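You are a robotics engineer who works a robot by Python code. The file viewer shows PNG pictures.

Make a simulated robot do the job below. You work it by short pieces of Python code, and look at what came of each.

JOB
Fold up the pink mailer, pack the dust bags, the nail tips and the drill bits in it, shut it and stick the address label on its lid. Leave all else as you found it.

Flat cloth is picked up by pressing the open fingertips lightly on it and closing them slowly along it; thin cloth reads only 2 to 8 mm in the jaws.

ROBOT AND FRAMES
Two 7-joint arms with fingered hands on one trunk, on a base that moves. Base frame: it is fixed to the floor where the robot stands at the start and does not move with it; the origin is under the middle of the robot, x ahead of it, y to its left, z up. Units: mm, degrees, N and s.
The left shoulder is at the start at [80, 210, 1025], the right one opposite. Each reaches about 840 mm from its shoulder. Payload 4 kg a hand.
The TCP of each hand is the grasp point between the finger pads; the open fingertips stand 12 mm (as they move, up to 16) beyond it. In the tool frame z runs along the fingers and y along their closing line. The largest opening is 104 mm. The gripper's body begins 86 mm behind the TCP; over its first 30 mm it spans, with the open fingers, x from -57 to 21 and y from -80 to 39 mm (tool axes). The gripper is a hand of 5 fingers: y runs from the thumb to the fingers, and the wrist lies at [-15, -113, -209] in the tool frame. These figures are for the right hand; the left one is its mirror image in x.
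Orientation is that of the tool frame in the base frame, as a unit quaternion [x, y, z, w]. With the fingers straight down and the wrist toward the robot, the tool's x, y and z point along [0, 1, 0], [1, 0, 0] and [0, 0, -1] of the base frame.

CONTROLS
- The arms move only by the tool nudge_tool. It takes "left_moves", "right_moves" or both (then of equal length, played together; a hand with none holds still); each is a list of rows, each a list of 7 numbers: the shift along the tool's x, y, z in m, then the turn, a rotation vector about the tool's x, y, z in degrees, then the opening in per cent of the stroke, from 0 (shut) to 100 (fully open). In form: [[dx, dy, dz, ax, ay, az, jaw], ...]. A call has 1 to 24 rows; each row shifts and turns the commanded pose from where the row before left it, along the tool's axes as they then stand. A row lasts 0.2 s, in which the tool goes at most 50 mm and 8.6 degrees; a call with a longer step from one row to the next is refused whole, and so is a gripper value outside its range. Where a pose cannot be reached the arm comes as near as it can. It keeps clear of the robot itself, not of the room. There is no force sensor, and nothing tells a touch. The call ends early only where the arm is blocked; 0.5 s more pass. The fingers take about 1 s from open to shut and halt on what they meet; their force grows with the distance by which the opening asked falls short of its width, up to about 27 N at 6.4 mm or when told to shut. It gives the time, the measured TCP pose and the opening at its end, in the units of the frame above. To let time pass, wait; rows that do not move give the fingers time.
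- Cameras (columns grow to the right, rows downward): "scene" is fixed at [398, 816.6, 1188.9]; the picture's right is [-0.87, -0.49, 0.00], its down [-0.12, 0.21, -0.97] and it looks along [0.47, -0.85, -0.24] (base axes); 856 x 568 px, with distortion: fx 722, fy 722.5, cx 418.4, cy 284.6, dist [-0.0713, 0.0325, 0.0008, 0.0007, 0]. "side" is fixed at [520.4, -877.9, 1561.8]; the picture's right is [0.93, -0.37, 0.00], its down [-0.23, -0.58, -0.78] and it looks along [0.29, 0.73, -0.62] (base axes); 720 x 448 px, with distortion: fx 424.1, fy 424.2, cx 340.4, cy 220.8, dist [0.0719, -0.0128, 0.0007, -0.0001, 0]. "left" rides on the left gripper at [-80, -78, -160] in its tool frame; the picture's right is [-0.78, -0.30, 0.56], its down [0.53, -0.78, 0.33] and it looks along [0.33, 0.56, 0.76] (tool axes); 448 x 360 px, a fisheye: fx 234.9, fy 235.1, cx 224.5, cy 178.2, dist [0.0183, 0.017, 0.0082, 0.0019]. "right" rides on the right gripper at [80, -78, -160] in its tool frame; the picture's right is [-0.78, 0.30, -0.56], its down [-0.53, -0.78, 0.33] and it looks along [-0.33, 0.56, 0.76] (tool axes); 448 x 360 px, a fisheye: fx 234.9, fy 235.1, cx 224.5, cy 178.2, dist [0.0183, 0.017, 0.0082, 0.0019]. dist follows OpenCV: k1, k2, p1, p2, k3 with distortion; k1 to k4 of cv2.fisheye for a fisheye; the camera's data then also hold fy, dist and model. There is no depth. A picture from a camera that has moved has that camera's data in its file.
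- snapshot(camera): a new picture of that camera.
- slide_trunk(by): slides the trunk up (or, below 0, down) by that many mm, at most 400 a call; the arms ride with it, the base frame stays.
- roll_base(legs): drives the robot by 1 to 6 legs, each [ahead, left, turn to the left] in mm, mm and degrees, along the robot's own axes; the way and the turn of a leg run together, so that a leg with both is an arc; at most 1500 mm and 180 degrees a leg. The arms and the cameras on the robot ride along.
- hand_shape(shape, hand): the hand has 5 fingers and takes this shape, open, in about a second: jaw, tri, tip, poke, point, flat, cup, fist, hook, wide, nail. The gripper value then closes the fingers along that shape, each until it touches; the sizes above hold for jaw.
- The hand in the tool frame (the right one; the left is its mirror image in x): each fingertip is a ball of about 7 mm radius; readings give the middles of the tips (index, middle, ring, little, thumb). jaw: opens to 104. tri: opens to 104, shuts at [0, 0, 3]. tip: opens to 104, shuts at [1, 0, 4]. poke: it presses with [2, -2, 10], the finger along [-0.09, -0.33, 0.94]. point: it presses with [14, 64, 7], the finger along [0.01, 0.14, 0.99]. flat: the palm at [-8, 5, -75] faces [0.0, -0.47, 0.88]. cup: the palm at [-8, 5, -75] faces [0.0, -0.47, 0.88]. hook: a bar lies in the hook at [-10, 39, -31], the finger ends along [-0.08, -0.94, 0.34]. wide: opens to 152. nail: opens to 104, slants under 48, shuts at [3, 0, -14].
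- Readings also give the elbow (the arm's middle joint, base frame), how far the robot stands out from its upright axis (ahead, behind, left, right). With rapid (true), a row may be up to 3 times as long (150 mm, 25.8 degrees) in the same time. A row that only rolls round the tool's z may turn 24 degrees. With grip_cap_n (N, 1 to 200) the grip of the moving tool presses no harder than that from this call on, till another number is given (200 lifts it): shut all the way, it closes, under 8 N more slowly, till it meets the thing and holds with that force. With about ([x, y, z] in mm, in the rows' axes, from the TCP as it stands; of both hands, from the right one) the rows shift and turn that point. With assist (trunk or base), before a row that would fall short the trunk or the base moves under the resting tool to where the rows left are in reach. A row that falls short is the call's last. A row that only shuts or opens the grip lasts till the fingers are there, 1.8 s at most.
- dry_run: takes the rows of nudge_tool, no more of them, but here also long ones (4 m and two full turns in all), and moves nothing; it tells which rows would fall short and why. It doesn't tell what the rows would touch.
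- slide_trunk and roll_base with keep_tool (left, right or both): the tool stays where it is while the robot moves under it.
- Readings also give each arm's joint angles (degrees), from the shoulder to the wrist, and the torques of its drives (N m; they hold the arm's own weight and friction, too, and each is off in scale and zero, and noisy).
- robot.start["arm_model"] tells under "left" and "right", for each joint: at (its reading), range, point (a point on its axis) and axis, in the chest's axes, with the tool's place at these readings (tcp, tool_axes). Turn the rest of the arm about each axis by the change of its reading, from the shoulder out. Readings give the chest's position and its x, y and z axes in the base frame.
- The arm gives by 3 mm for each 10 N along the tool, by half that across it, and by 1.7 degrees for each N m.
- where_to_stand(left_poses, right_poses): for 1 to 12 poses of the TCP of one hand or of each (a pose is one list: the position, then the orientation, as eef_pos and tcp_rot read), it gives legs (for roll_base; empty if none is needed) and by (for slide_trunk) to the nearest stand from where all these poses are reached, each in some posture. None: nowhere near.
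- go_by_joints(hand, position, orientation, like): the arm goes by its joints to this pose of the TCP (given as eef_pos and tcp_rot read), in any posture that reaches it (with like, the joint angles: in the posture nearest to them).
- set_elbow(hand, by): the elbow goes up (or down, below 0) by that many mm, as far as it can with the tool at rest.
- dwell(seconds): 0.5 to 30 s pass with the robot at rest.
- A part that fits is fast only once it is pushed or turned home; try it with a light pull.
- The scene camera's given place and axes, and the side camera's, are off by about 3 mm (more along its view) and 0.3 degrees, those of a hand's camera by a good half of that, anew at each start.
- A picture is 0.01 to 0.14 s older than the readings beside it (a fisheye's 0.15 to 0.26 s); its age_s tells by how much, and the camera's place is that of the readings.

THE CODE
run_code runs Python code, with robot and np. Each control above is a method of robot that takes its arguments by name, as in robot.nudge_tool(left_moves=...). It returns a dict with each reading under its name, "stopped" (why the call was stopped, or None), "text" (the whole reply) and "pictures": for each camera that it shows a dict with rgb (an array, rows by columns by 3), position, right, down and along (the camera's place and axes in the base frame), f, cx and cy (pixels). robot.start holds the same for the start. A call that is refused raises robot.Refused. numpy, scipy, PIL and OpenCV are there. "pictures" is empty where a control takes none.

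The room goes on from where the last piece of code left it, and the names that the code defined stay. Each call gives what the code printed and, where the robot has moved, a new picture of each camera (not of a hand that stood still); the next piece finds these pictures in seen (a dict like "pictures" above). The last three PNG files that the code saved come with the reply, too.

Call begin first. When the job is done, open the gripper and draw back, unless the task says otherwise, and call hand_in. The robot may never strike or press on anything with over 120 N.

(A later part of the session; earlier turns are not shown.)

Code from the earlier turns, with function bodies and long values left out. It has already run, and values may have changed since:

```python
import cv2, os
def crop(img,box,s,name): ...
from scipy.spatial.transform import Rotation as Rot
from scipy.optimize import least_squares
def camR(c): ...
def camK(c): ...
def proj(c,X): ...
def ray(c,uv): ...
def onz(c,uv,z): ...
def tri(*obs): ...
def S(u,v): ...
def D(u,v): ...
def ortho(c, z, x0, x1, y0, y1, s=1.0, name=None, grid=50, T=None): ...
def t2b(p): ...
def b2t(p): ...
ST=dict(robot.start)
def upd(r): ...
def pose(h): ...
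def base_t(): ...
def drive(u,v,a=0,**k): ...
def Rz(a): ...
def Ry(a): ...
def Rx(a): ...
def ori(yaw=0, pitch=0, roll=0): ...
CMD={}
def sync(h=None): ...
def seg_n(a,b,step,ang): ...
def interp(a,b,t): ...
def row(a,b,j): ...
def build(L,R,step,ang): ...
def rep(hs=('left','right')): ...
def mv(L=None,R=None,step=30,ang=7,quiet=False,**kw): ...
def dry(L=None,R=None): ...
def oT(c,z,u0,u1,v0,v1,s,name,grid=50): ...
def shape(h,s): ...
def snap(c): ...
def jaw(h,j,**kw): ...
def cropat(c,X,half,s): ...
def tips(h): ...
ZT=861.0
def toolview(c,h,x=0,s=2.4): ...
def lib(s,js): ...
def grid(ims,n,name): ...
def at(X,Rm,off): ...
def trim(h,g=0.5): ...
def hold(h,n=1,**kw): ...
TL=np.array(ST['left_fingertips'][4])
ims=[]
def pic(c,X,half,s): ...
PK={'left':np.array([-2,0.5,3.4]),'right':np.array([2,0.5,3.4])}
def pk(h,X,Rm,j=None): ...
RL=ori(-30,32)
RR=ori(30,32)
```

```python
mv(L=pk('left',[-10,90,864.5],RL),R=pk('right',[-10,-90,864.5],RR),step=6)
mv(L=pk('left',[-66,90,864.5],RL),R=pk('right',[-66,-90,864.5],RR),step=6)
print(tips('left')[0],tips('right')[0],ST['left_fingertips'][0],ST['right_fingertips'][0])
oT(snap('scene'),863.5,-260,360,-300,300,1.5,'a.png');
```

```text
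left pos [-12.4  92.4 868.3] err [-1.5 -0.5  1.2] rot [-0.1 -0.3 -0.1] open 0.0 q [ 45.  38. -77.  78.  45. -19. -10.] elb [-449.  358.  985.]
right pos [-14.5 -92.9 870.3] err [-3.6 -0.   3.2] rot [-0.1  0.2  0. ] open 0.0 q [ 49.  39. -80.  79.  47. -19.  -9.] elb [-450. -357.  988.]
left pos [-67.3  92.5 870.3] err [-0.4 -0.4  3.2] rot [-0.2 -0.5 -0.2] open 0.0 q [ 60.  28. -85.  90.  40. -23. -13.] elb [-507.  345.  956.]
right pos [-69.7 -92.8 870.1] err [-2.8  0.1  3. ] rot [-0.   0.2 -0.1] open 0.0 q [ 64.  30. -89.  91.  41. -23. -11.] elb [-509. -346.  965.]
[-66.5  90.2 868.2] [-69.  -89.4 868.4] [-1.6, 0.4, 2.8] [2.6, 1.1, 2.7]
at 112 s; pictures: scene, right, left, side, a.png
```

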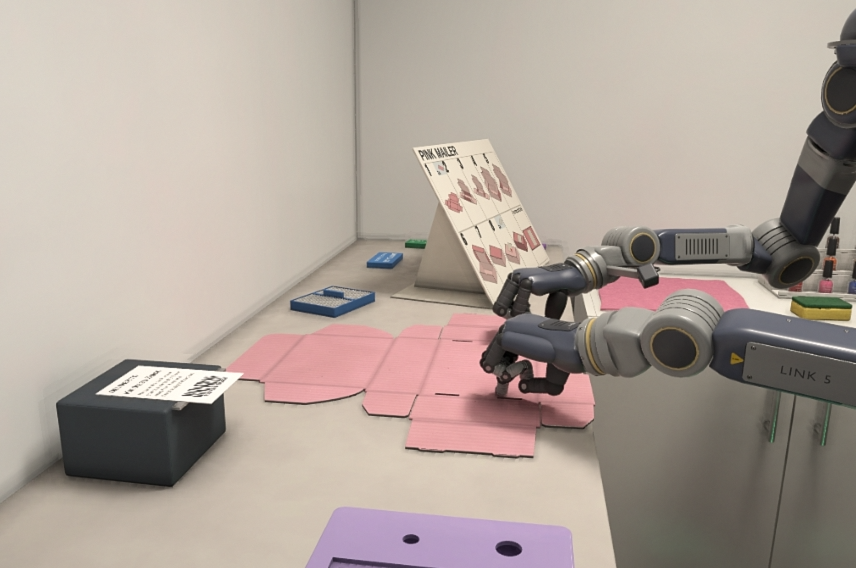

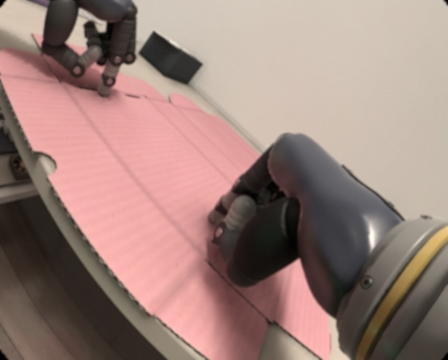

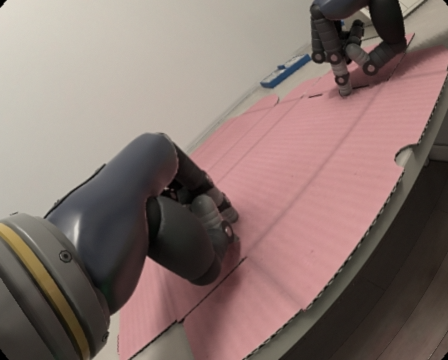

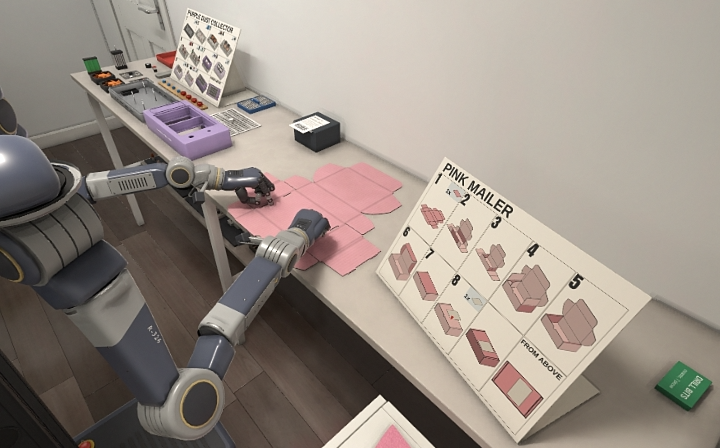

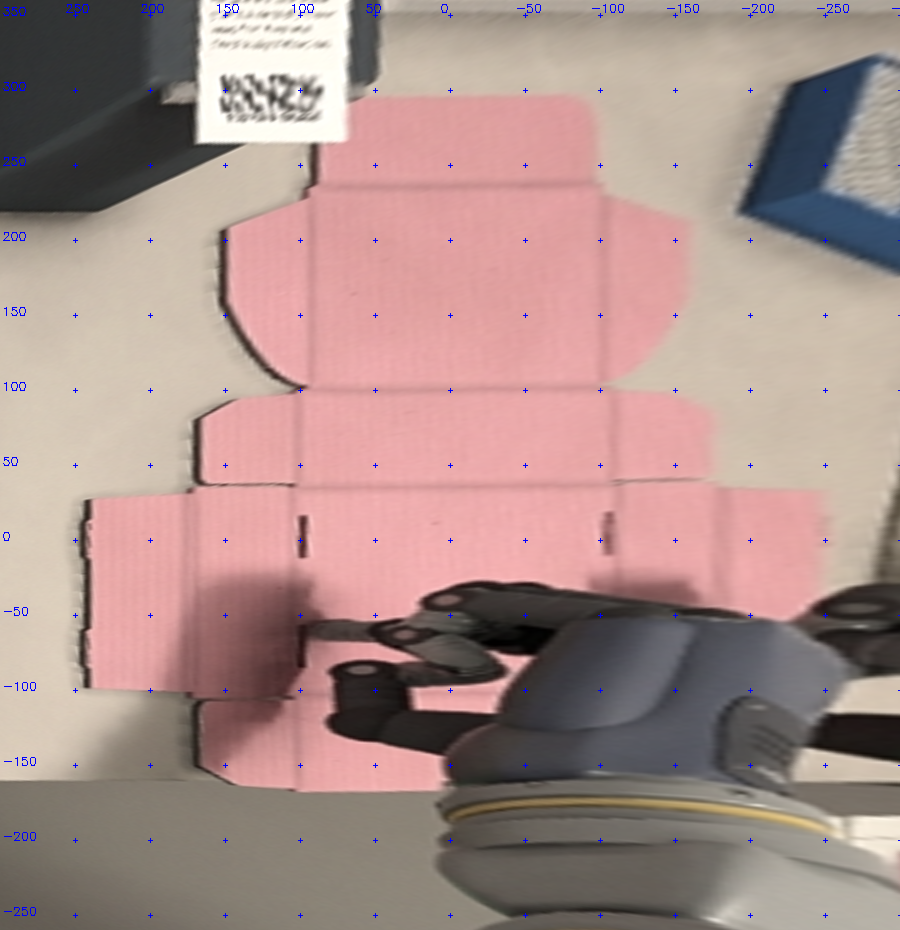

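```python
mv(L=pk('left',[-66,90,900],RL),R=pk('right',[-66,-90,900],RR),quiet=True)
RL=ori(0,10); RR=ori(0,10)
mv(L=pk('left',[46,200,895],RL),R=pk('right',[48,-200,895],RR))
mv(L=pk('left',[46,200,866.5],RL),R=pk('right',[48,-200,866],RR),step=6)
print(tips('left')[0],tips('right')[0])
mv(L=pk('left',[-8,200,866.5],RL),R=pk('right',[-6,-200,866],RR),step=6)
print(tips('left')[0],tips('right')[0],ST['left_fingertips'][0],ST['right_fingertips'][0])
oT(snap('scene'),863.5,-260,360,-300,300,1.5,'a.png');
```

```text
left pos [ 44. 201. 900.] err [-1.  -1.   1.7] rot [ 0.3  0.2 -0. ] open 0.0 q [ 28.  50. -54.  69.  20. -57.  26.] elb [-373.  339. 1020.]
right pos [  43.  -201.8  900.6] err [-3.9  0.2  2.3] rot [0.  0.1 0.1] open 0.0 q [ 32.  51. -58.  70.  23. -56.  26.] elb [-372. -338. 1024.]
left pos [ 43.6 200.6 871.8] err [-1.3 -1.4  2. ] rot [ 0.2  0.1 -0.3] open 0.0 q [ 28.  48. -56.  66.  19. -52.  26.] elb [-381.  338. 1013.]
right pos [  44.2 -202.5  871.2] err [-2.7 -0.5  1.9] rot [ 0.2 -0.1  0.3] open 0.0 q [ 32.  48. -58.  67.  21. -52.  26.] elb [-382. -332. 1016.]
[ 44.1 197.4 868.8] [  43.8 -200.5  868.6]
left pos [-10.9 202.4 871. ] err [-1.8  0.4  1.2] rot [ 0.2  0.  -0.3] open 0.0 q [ 36.  39. -58.  81.  14. -58.  26.] elb [-425.  338.  984.]
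right pos [  -9.9 -202.8  872.9] err [-2.8 -0.8  3.6] rot [ 0.  -0.1  0.3] open 0.0 q [ 41.  40. -62.  81.  16. -57.  26.] elb [-427. -338.  989.]
[ -9.3 200.5 868.4] [  -9.4 -200.5  869.7] [-1.9, 1.2, 2.8] [2.3, 0.0, 3.2]
at 118 s; pictures: scene, right, left, side, a.png
```

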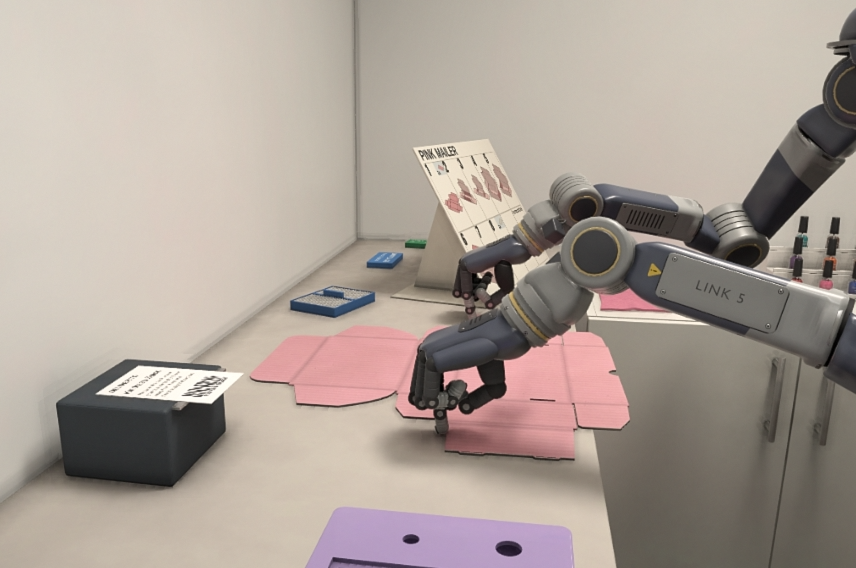

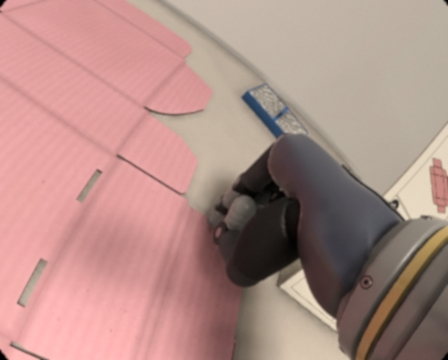

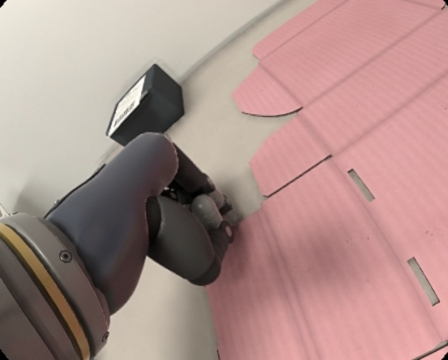

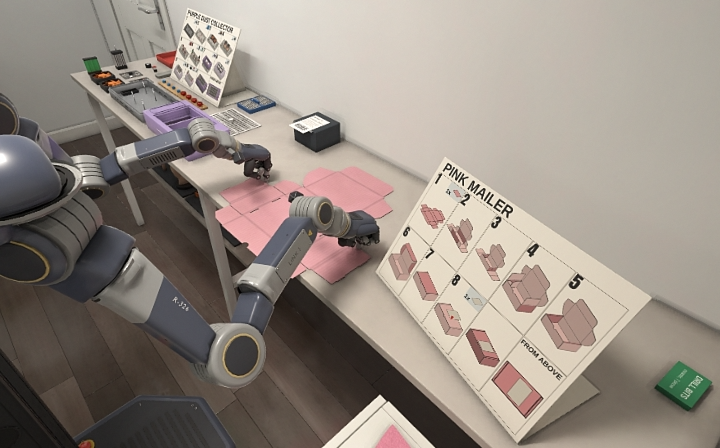

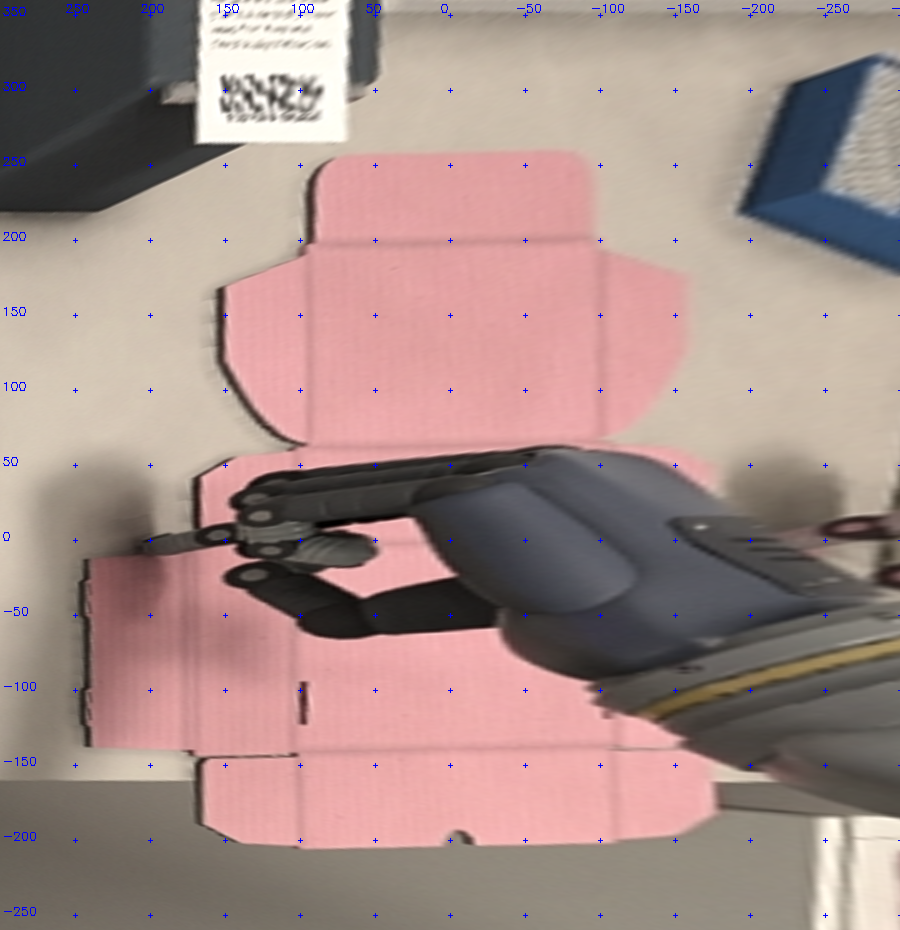

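```python
mv(L=pk('left',[-4,200,900],RL),R=pk('right',[-2,-200,900],RR),quiet=True)
r=mv(L=([-60,170,960],ori(0,5)),R=([-60,-170,960],ori(0,5)))
PIC={k:snap(k) for k in ['scene','side','left','right']}
# hinged model; box frame: a along table u at yaw 0, b to the left
TK=2.7
def rotabout(p,ax,a):
    M=np.eye(4); R_=Rot.from_rotvec(np.array(ax,float)*np.radians(a)).as_matrix(); M[:3,:3]=R_; M[:3,3]=np.array(p,float)-R_@np.array(p,float); return M
BOX=dict(u=-77,v=0,yaw=0,z=ZT+TK,pitch=0,roll=0,F=0,B=0,LID=0,TU=0,FL=0,FR=0,BL=0,BR=0,LL=0,LR=0,SL=0,SR=0,PL=0,PR=0,IL=0,IR=0)
def frames(b):
    M0=np.eye(4); M0[:3,:3]=Rz(b['yaw'])@Ry(b['pitch'])@Rx(b['roll']); M0[:3,3]=[b['u'],b['v'],b['z']]
    f={'base':M0}
    f['F']=M0@rotabout([-70.3,0,0],[0,1,0],b['F']); f['B']=M0@rotabout([70.3,0,0],[0,-1,0],b['B'])
    f['LID']=f['B']@rotabout([136.3,0,0],[0,-1,0],b['LID']); f['TU']=f['LID']@rotabout([272.5,0,0],[0,-1,0],b['TU'])
    for s,n in((1,'L'),(-1,'R')):
        f['F'+n]=f['F']@rotabout([0,s*106,0],[s,0,0],b['F'+n]); f['B'+n]=f['B']@rotabout([0,s*106,0],[s,0,0],b['B'+n])
        f['L'+n]=f['LID']@rotabout([0,s*98,0],[s,0,0],b['L'+n])
        f['S'+n]=M0@rotabout([0,s*109,0],[s,0,0],b['S'+n]); f['P'+n]=f['S'+n]@rotabout([0,s*175.5,0],[s,0,0],b['P'+n]); f['I'+n]=f['P'+n]@rotabout([0,s*182.5,0],[s,0,0],b['I'+n])
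    return f
def rect(a0,a1,b0,b1): return [(a0,b0),(a1,b0),(a1,b1),(a0,b1)]
POLY=[('base',rect(-70.3,70.3,-109,109)),('F',[(-70.3,-106),(-70.3,106),(-136.5,106),(-136.5,11),(-128,7),(-125.5,0),(-128,-7),(-136.5,-11),(-136.5,-106)]),('B',rect(70.3,136.3,-106,106)),('LID',rect(136.3,272.5,-98,98)),('TU',[(272.5,-94),(318,-94),(332,-80),(332,80),(318,94),(272.5,94)])]
for s,n in((1,'L'),(-1,'R')):
    m=lambda L:[(a,s*b) for a,b in L]
    POLY+=[('F'+n,m([(-73,106),(-73,172),(-118,172),(-131,146),(-134.5,106)])),('B'+n,m([(73,106),(73,172),(118,172),(131,146),(134,106)])),
           ('L'+n,m([(137,98),(143,115),(155,128),(192,154),(243,154),(264,98)])),('S'+n,m(rect(-70.3,70.3,109,175.5))),('P'+n,m(rect(-67,67,175.5,182.5))),
           ('I'+n,m([(-66,182.5),(-64,246),(-50,246),(-49,249),(-25,249),(-24,246),(24,246),(25,249),(49,249),(50,246),(64,246),(66,182.5)])),('base',m(rect(22,52,101,105.5))),('base',m(rect(-52,-22,101,105.5)))]
def bp(panel,a,b_,n=0,box=None):
    return (frames(box or BOX)[panel]@np.array([a,b_,n,1.]))[:3]
def overlay(c,box=None,s=2,roi=None,col=(0,255,0),only=None):
    f=frames(box or BOX); im=c['rgb']
    x0,y0,x1,y1=roi or (0,0,im.shape[1],im.shape[0])
    im=cv2.resize(im[y0:y1,x0:x1],None,fx=s,fy=s,interpolation=cv2.INTER_CUBIC).copy()
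    if col is None: return im
    for k,pl in POLY:
        if only and k not in only: continue
        pl=np.array(pl+[pl[0]],float); pts=np.vstack([np.linspace(pl[i],pl[i+1],8) for i in range(len(pl)-1)])
        X=(f[k]@np.c_[pts,np.zeros(len(pts)),np.ones(len(pts))].T).T[:,:3]
        Xb=t2b(X); ok=((Xb-c['position'])@np.array(c['along']))>0
        uv=(proj(c,Xb)-[x0,y0]+.5)*s-.5
        for i in range(len(uv)-1):
            if ok[i] and ok[i+1]: cv2.line(im,tuple((uv[i]*16).astype(int)),tuple((uv[i+1]*16).astype(int)),col,1,cv2.LINE_AA,4)
    return im
ims=[oT(PIC[k],863.7,-240,280,-270,270,1.6,None) for k in ['left','right','scene','side']]
grid(ims,2,'a.png')
```

```text
left pos [-59.9 169.2 961.6] err [ 0.1 -0.8  1.6] rot [ 0.1  0.  -0.1] open 0.0 q [ 33.  46. -56.  96.  19. -83.  31.] elb [-396.  344. 1006.]
right pos [ -62.6 -169.9  961.4] err [-2.6  0.1  1.4] rot [-0.1  0.  -0.1] open 0.0 q [ 38.  47. -59.  97.  21. -82.  32.] elb [-399. -348. 1010.]
at 120 s; pictures: scene, right, left, side, a.png
```

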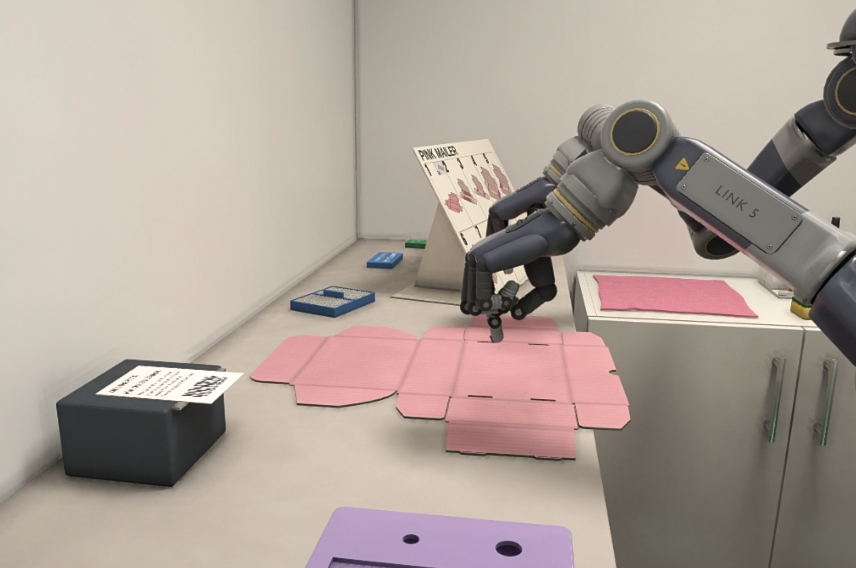

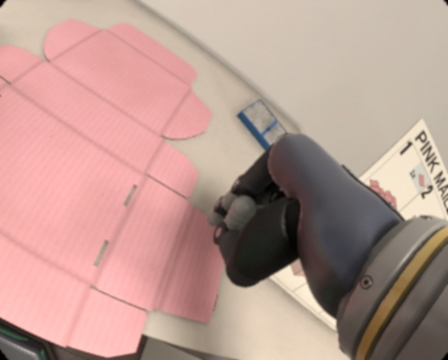

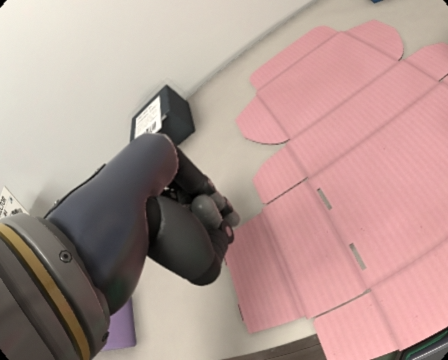

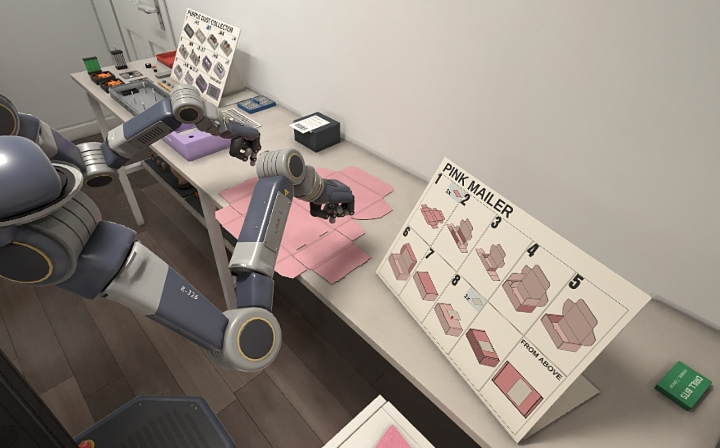

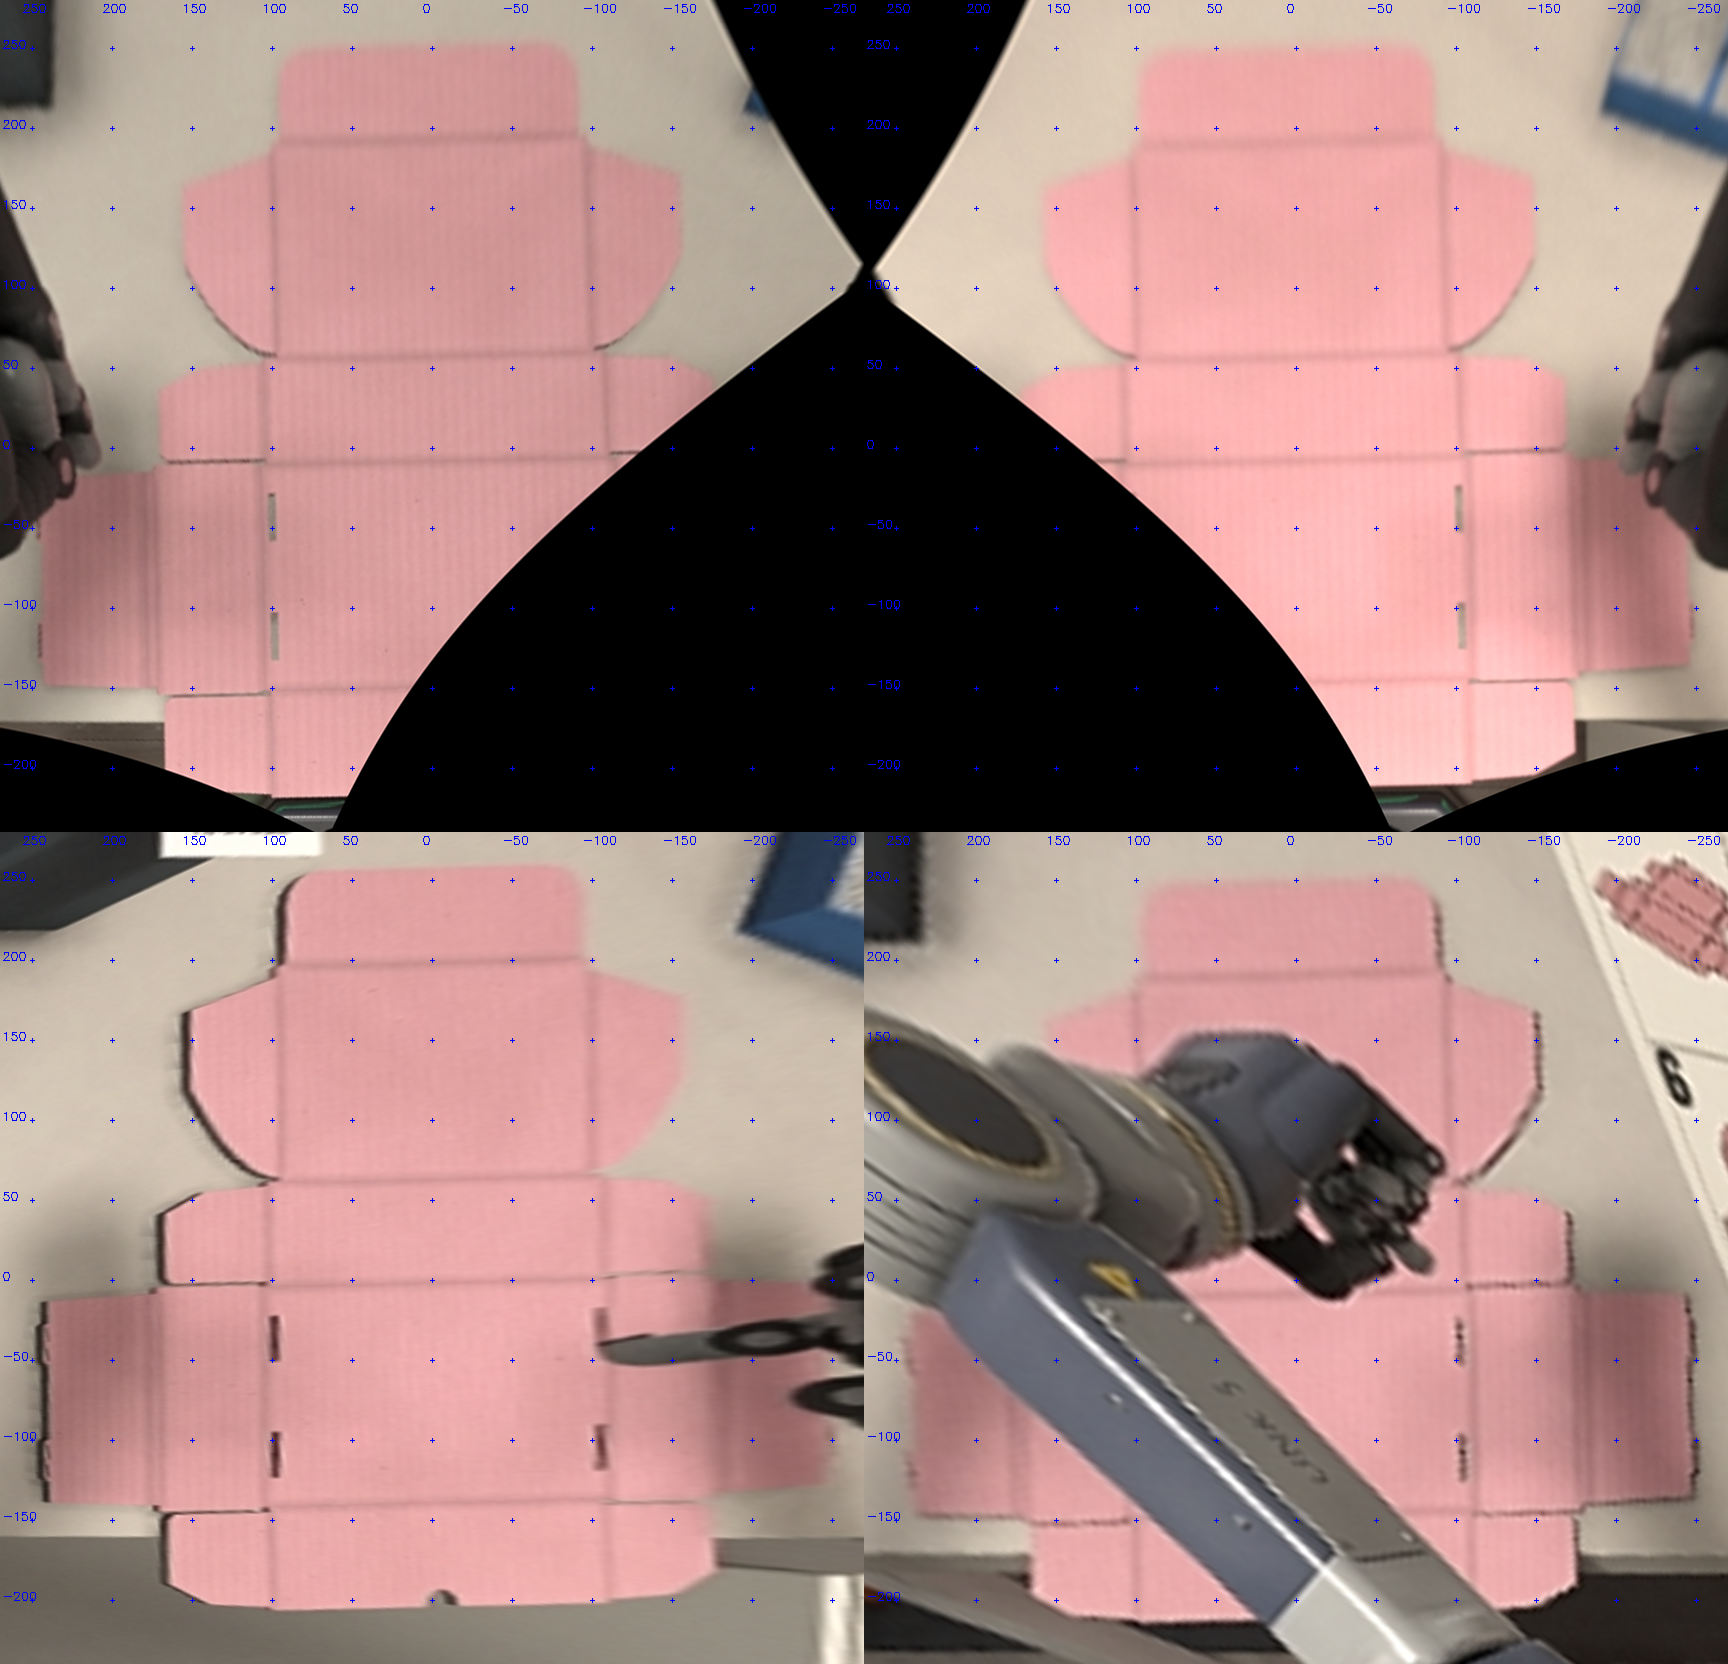

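```python
def o2px(k,x,y):
    ox,oy={'left':(0,0),'right':(864,0),'scene':(0,832),'side':(864,832)}[k]
    return proj(PIC[k],t2b([280-(y-oy+.5)/1.6,270-(x-ox+.5)/1.6,863.7]))[0]
FT={'hL':(136.3,98),'hR':(136.3,-98),'tL':(272,98),'tR':(272,-98),'LB':(37,103),'LF':(-37,103),'RB':(37,-103),'RF':(-37,-103),'cLF':(-136.5,106),'cRF':(-136.5,-106)}
OB={'left':dict(hL=(277,355),hR=(593,349),tL=(275,141),tR=(586,136),LB=(272,517),LF=(275,636),cLF=(271,797)),
'right':dict(hL=(1138,357),hR=(1446,350),tL=(1135,147),tR=(1440,141),RB=(1459,508),RF=(1462,625),cRF=(1472,785)),
'scene':dict(hL=(281,1180),hR=(594,1172),tL=(279,965),tR=(591,959),LB=(274,1338),LF=(276,1454),RB=(601,1330),RF=(601,1447),cLF=(272,1609),cRF=(610,1603)),
'side':dict(tL=(1138,977),tR=(1445,970),hR=(1451,1184),RB=(1460,1341),RF=(1463,1458),cLF=(1139,1622))}
def corr(c,x):
    c=dict(c); R_=camR(c); c['position']=np.array(c['position'])+x[:3]@R_; R2=Rot.from_rotvec(np.radians(x[3:6])).as_matrix()@R_
    c['right'],c['down'],c['along']=R2; return c
ks=['left','right','scene','side']
def res(x):
    b=dict(BOX,u=x[0],v=x[1],yaw=x[2]); out=[]
    for i,k in enumerate(ks):
        d=x[3+6*i:9+6*i]; c=corr(PIC[k],d)
        for n,xy in OB[k].items(): out+=list((proj(c,t2b(bp('base',*FT[n],box=b)))[0]-o2px(k,*xy))/0.5)
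        out+=list(d/(np.array([1.5,1.5,2.2,.25,.25,.25]) if i<2 else np.array([3,3,5,.3,.3,.3])))
    return out
s=least_squares(res,np.r_[-77,0,1,np.zeros(24)]); print(s.x[:3],s.cost); print(s.x[3:].reshape(4,6).round(2).tolist())
CAL={k:s.x[3+6*i:9+6*i]*(0.7 if i<2 else 1) for i,k in enumerate(ks)}
BOX.update(u=s.x[0],v=s.x[1],yaw=s.x[2])
def snap(k): return corr(robot.snapshot(camera=k)['pictures'][k],CAL[k])
def fit_h(ims,h):
    return [cv2.resize(i,(int(i.shape[1]*h/i.shape[0]),h),interpolation=cv2.INTER_AREA) for i in ims]
def view(name='a.png',new=True,col=(0,255,0),cams=('scene','side','left','right'),only=None):
    global PIC
    if new: PIC={k:snap(k) for k in ks}
    ims=[]
    for k in cams:
        c=PIC[k]
        if k in('scene','side'):
            uv=proj(c,t2b([BOX['u']+20,BOX['v'],905]))[0]; w,h,s_=(448,360,2) if k=='scene' else (224,180,4)
            x0=int(np.clip(uv[0]-w/2,0,c['rgb'].shape[1]-w)); y0=int(np.clip(uv[1]-h/2,0,c['rgb'].shape[0]-h))
            ims.append(overlay(c,s=s_,roi=(x0,y0,x0+w,y0+h),col=col,only=only))
        else: ims.append(overlay(c,s=2,col=col,only=only))
    grid(ims,2,name)
view()
```

```text
[-75.1  -2.    1.2] 29.665369560357107
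[[-0.16, -0.12, 3.78, -0.1, 0.28, 0.17], [0.96, 1.02, -0.49, -0.21, -0.35, -0.3], [0.51, -2.42, -16.12, 0.13, -0.1, 0.23], [1.08, 0.41, -8.34, -0.08, -0.07, -0.03]]
at 120 s; pictures: a.png
```

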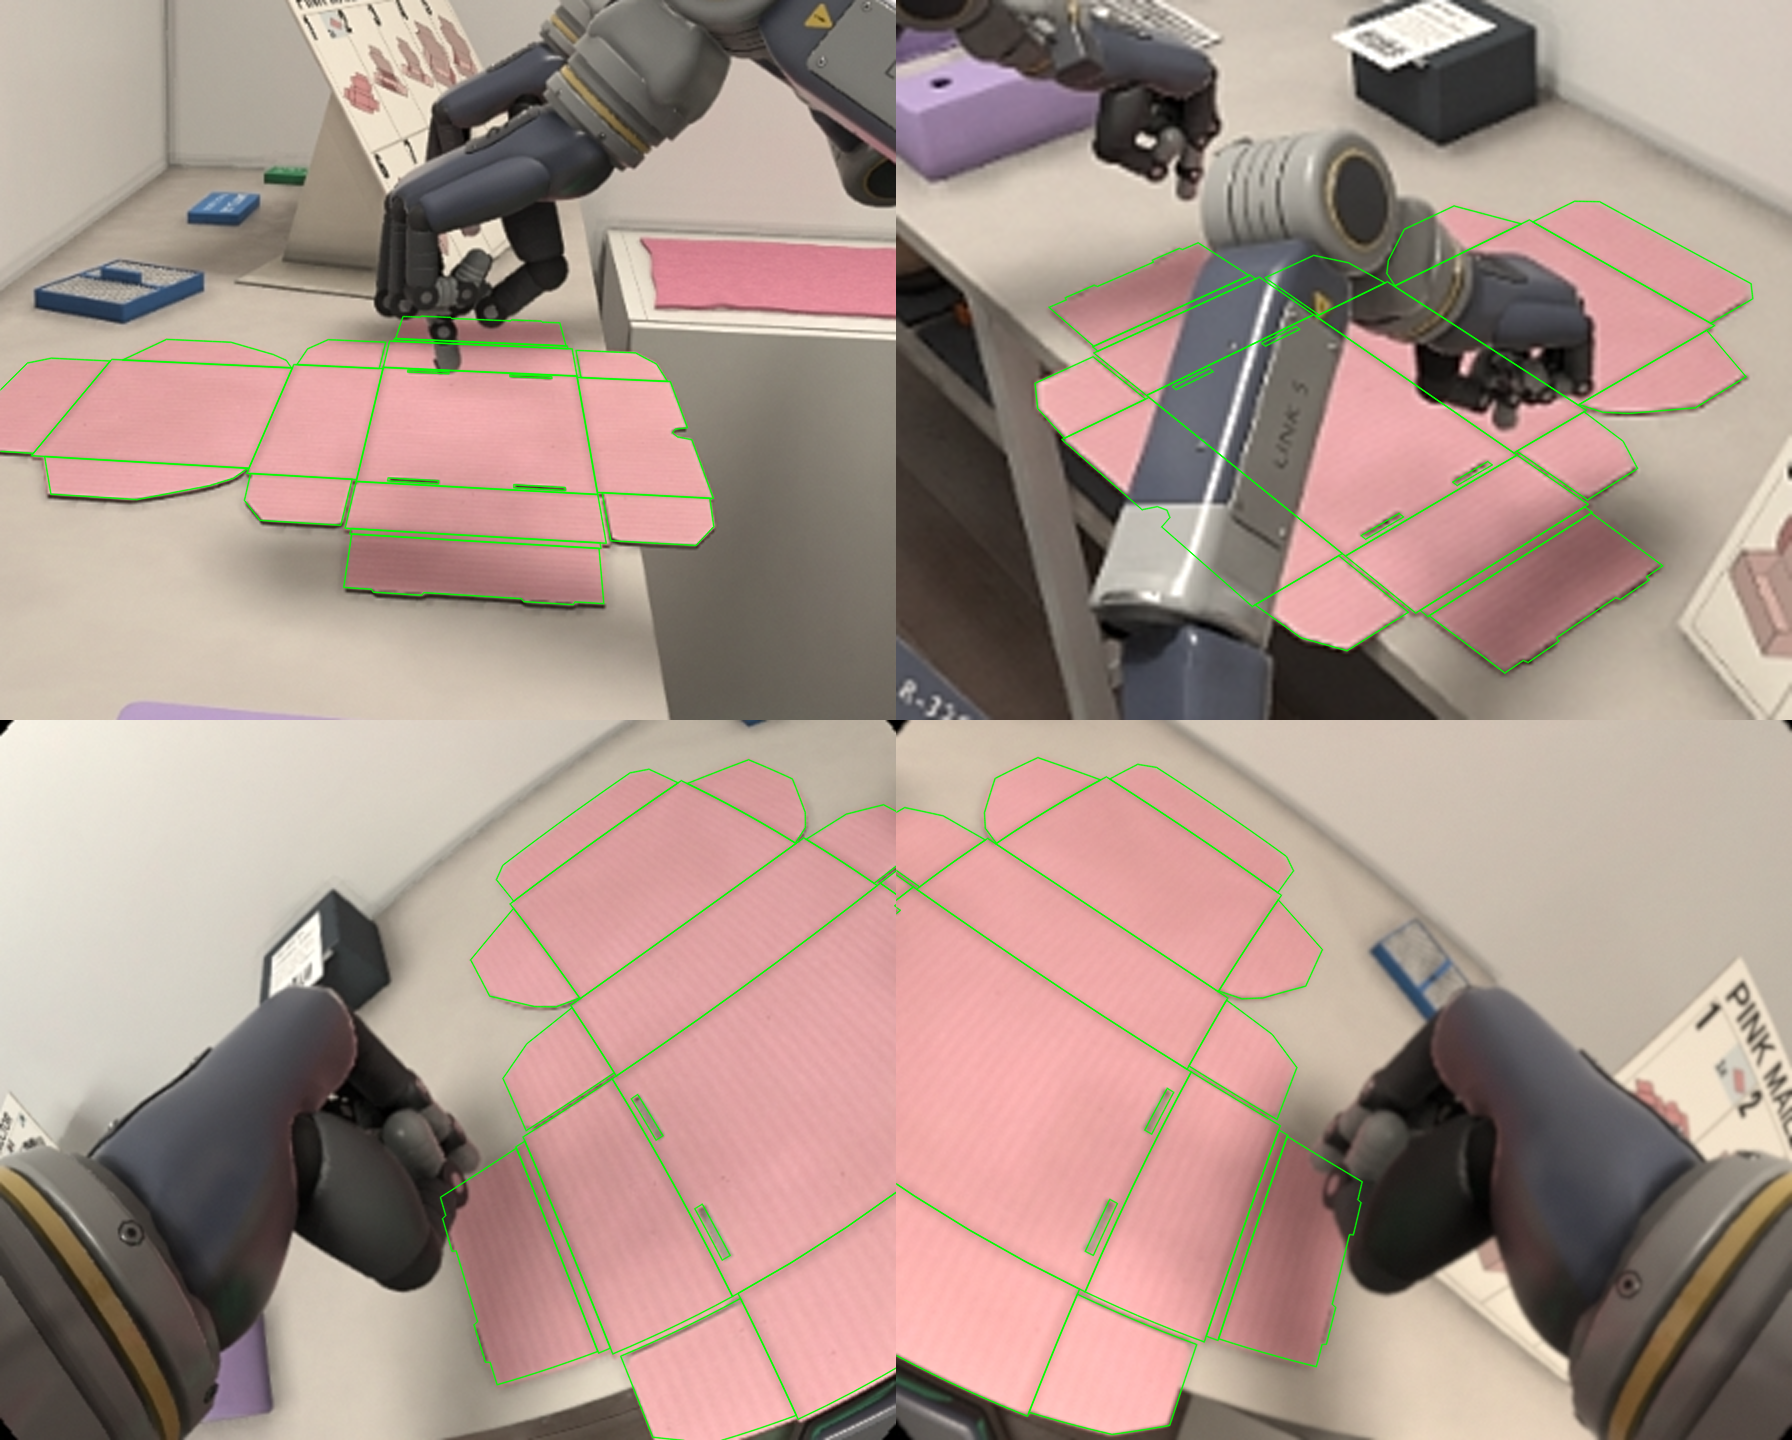

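```python
def on(panel,a,b_,n,Rrel,off=(0,0,0),j=None,**ch):
    M=frames(dict(BOX,**ch))[panel]; Rm=M[:3,:3]@Rrel
    return (at((M@np.array([a,b_,n,1.]))[:3],Rm,off),Rm,j)
r=drive(-700,0,0); sync()
shape('left','tri')
G=ori(0,90)
path=[([-280,120,960],ori(0,45),40),on('F',-190,55,-1.3,G),on('F',-118,55,-1.3,G)]+[on('F',-118,55,-1.3,G,F=a) for a in (30,60,90,120,135)]
dry(L=path); rep()
```

```text
base [-702.6   -0.6    0.4]
left tri 96.3 [[-6.5, 54.8, 3.9], [9.3, 53.4, 3.6], [24.7, -7.9, -55.4], [36.9, -8.7, -61.9], [-0.2, -56.4, 2.7]]
every row is in reach
left fingertips at the last pose, as now bent (base frame): [[696.0, 32.0, 856.0], [690.0, 47.0, 856.0], [683.0, 61.0, 942.0], [682.0, 73.0, 948.0], [621.0, 10.0, 937.0]]
left pos [-122.8  162.6  961.5] err [ 0.3 -0.1  0.1] rot [0. 0. 0.] open 96.3 q [ 33.  46. -56.  96.  19. -83.  31.] elb [-460.  338. 1004.]
right pos [-125.9 -175.7  959. ] err [0.5 0.1 0. ] rot [0. 0. 0.] open 0.0 q [ 38.  47. -59.  97.  21. -82.  31.] elb [-463. -355. 1009.]
at 123 s; pictures: scene, right, left, side
```

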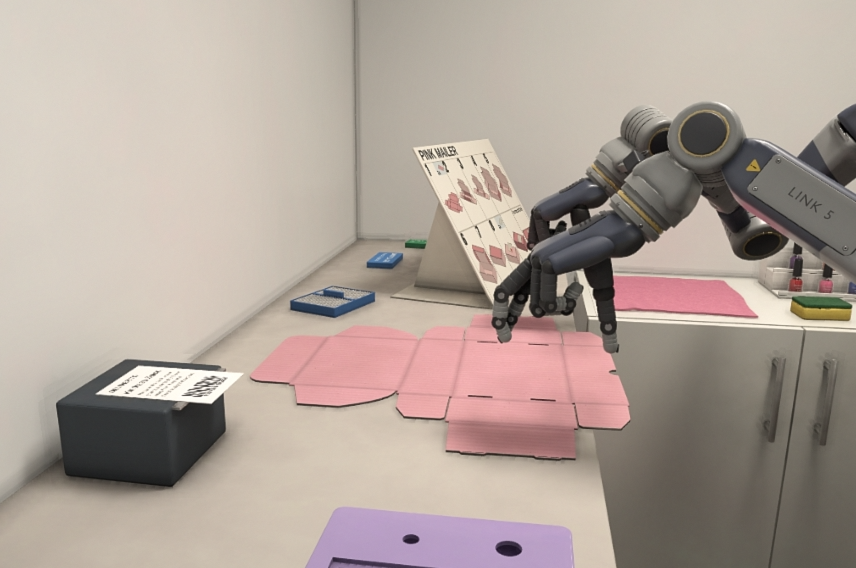

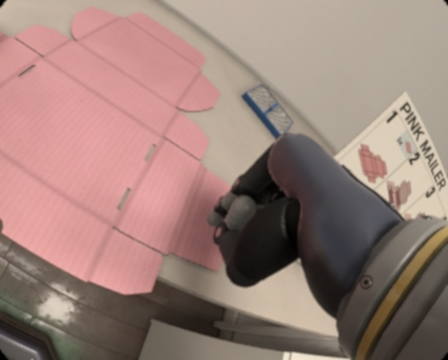

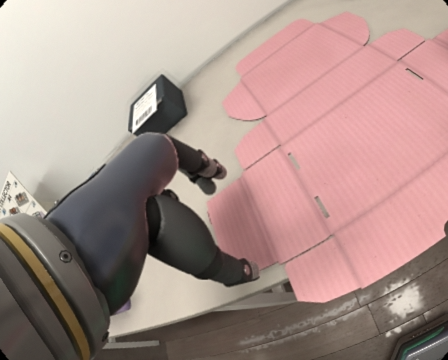

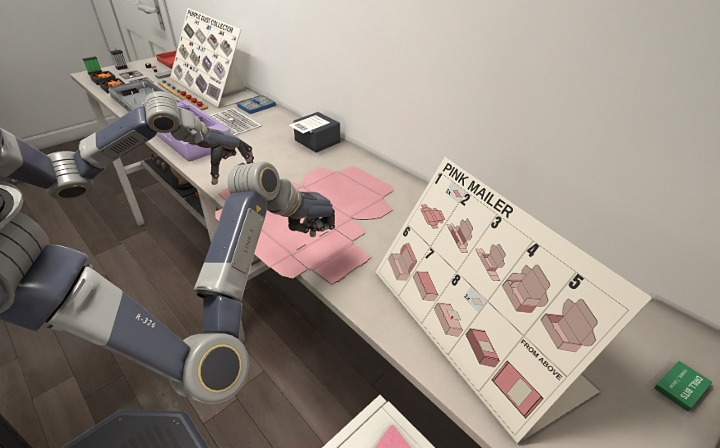

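```python
RR=ori(65,15)
mv(L=([-280,120,960],ori(0,45),30),R=pk('right',bp('base',0,-80,30),RR))
mv(L=on('F',-175,55,-1.3,G),R=pk('right',bp('base',0,-80,10),RR))
mv(L=on('F',-122,55,-1.3,G),R=pk('right',bp('base',0,-80,4),RR),step=10)
print(tips('left'),tips('right')[0])
view()
```

```text
left pos [-280.6  120.1  958.9] err [-0.6  0.1 -1.1] rot [0.1 0.2 0.1] open 30.1 q [ 24. -39. -33. 126. -31. -10.  11.] elb [-810.  138. 1001.]
right pos [-70.1 -84.5 897.4] err [ 2.1 -0.5  0.5] rot [-0.2 -0.2 -0.1] open 0.0 q [ 27.  54. -54.  55.  84. -62. -60.] elb [-412. -328. 1040.]
left pos [-250.3   49.7  861.3] err [ 1.   0.4 -1.1] rot [-0.   0.1 -0. ] open 31.3 q [ -40.   -1.   -3.   52. -147.  -86.  148.] elb [-642.  227.  923.]
right pos [-70.  -85.1 877. ] err [ 2.2 -1.   0.1] rot [-0.1 -0.2 -0.2] open 0.0 q [ 26.  53. -54.  53.  84. -60. -63.] elb [-417. -324. 1030.]
left pos [-198.8   53.4  862.2] err [-0.6  2.9 -0.2] rot [ 0. -0.  0.] open 31.3 q [ -35.    6.    0.   45. -152.  -83.  153.] elb [-612.  204.  921.]
right pos [-71.2 -84.2 873.5] err [ 1.1 -0.1  2.6] rot [-0.  -0.3 -0.2] open 0.0 q [ 26.  53. -53.  52.  84. -60. -64.] elb [-416. -325. 1034.]
[[-195.    46.2  884.3]
 [-195.    61.7  884.7]
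 [-254.1   76.7  855. ]
 [-261.7   89.6  854.5]
 [-195.7   54.1  838.3]] [-72.8 -83.1 870.2]
at 133 s; pictures: scene, right, left, side, a.png
```

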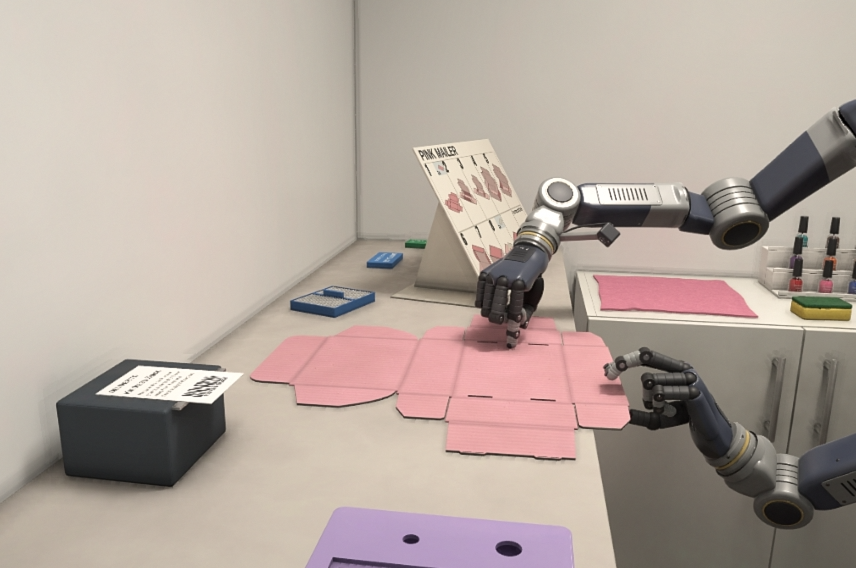

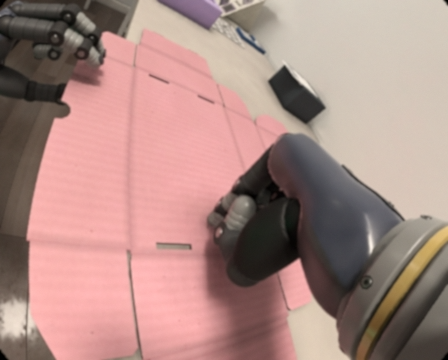

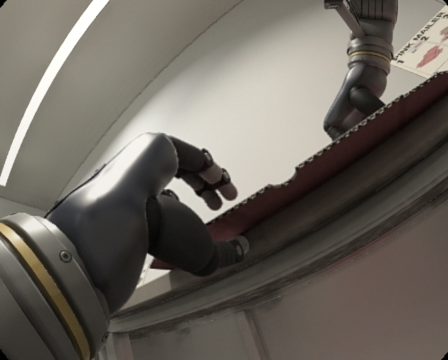

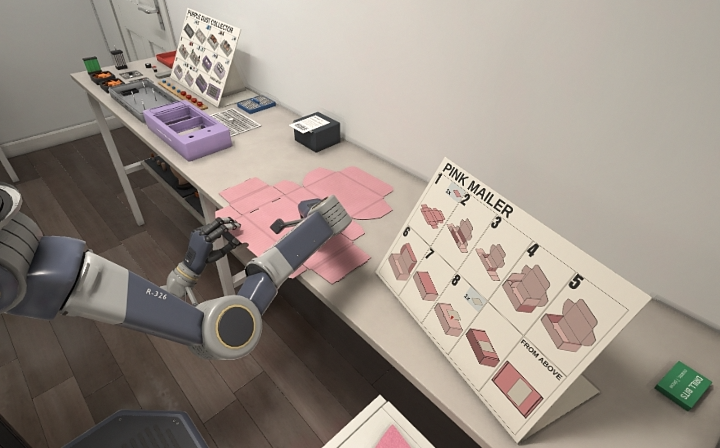

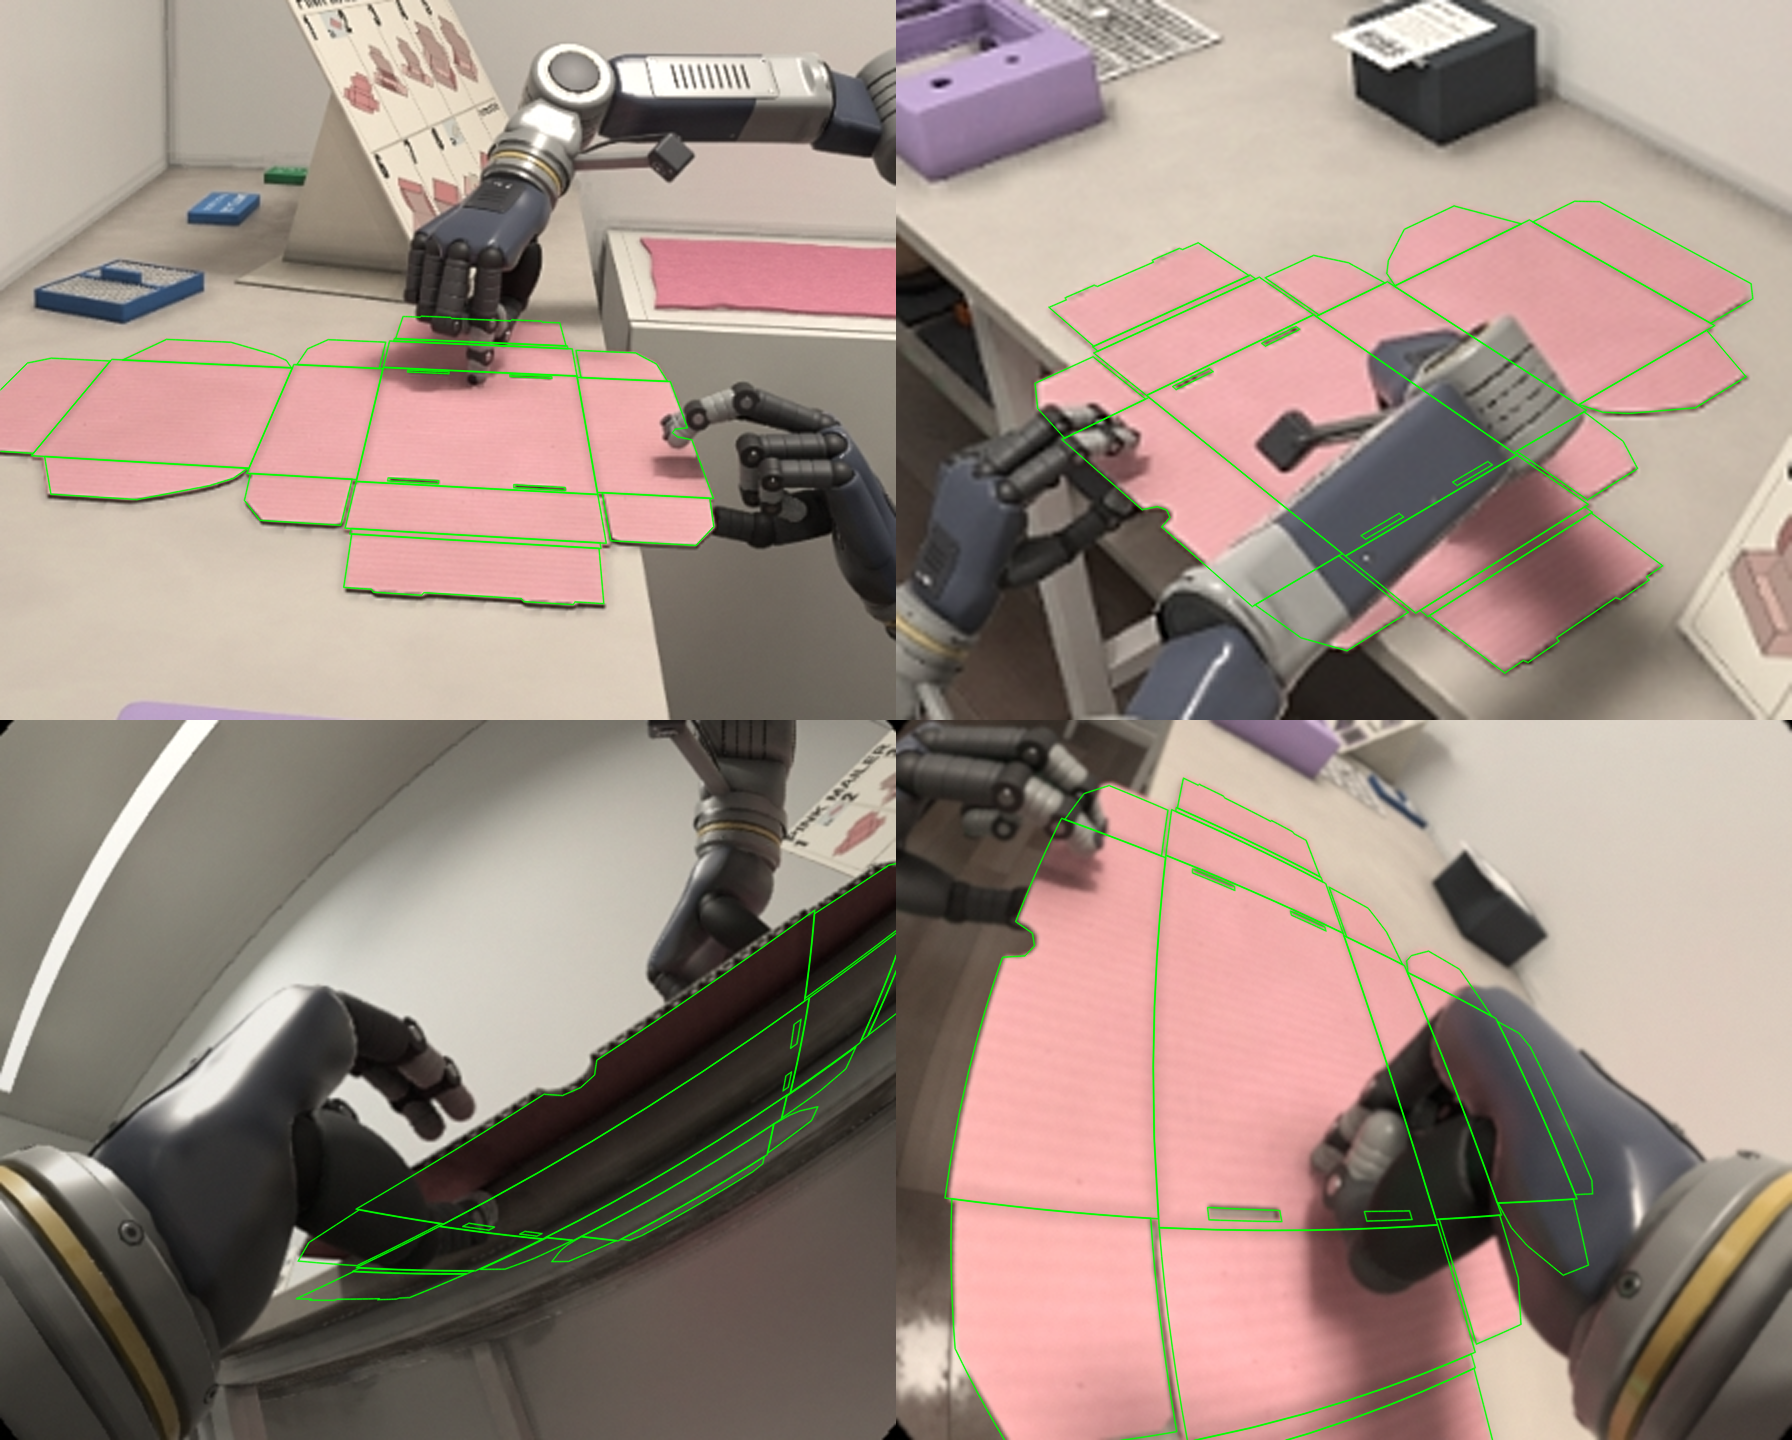

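```python
def arc(panel,key,a0,a1,a,b_,n,Rrel,off=(0,0,0),j=None,da=6,**ch):
    m=max(1,int(np.ceil(abs(a1-a0)/da)))
    return [on(panel,a,b_,n,Rrel,off,j,**dict(ch,**{key:a0+(a1-a0)*k/m})) for k in range(1,m+1)]
jaw('left',7)
mv(L=arc('F','F',0,50,-122,55,-1.3,G,da=5))
BOX['F']=50
view('a.png',cams=('scene','right'))
jaw('left',40)
view('b.png',cams=('scene','right'))
```

```text
left pos [-180.3   52.9  901.3] err [ 0.4  2.1 -1.2] rot [ 0.3  0.  -0.3] open 5.7 q [-29.  -2.  -5. 101. -58. -40.  59.] elb [-647.  225.  922.]
at 138 s; pictures: scene, left, side, a.png, b.png
```

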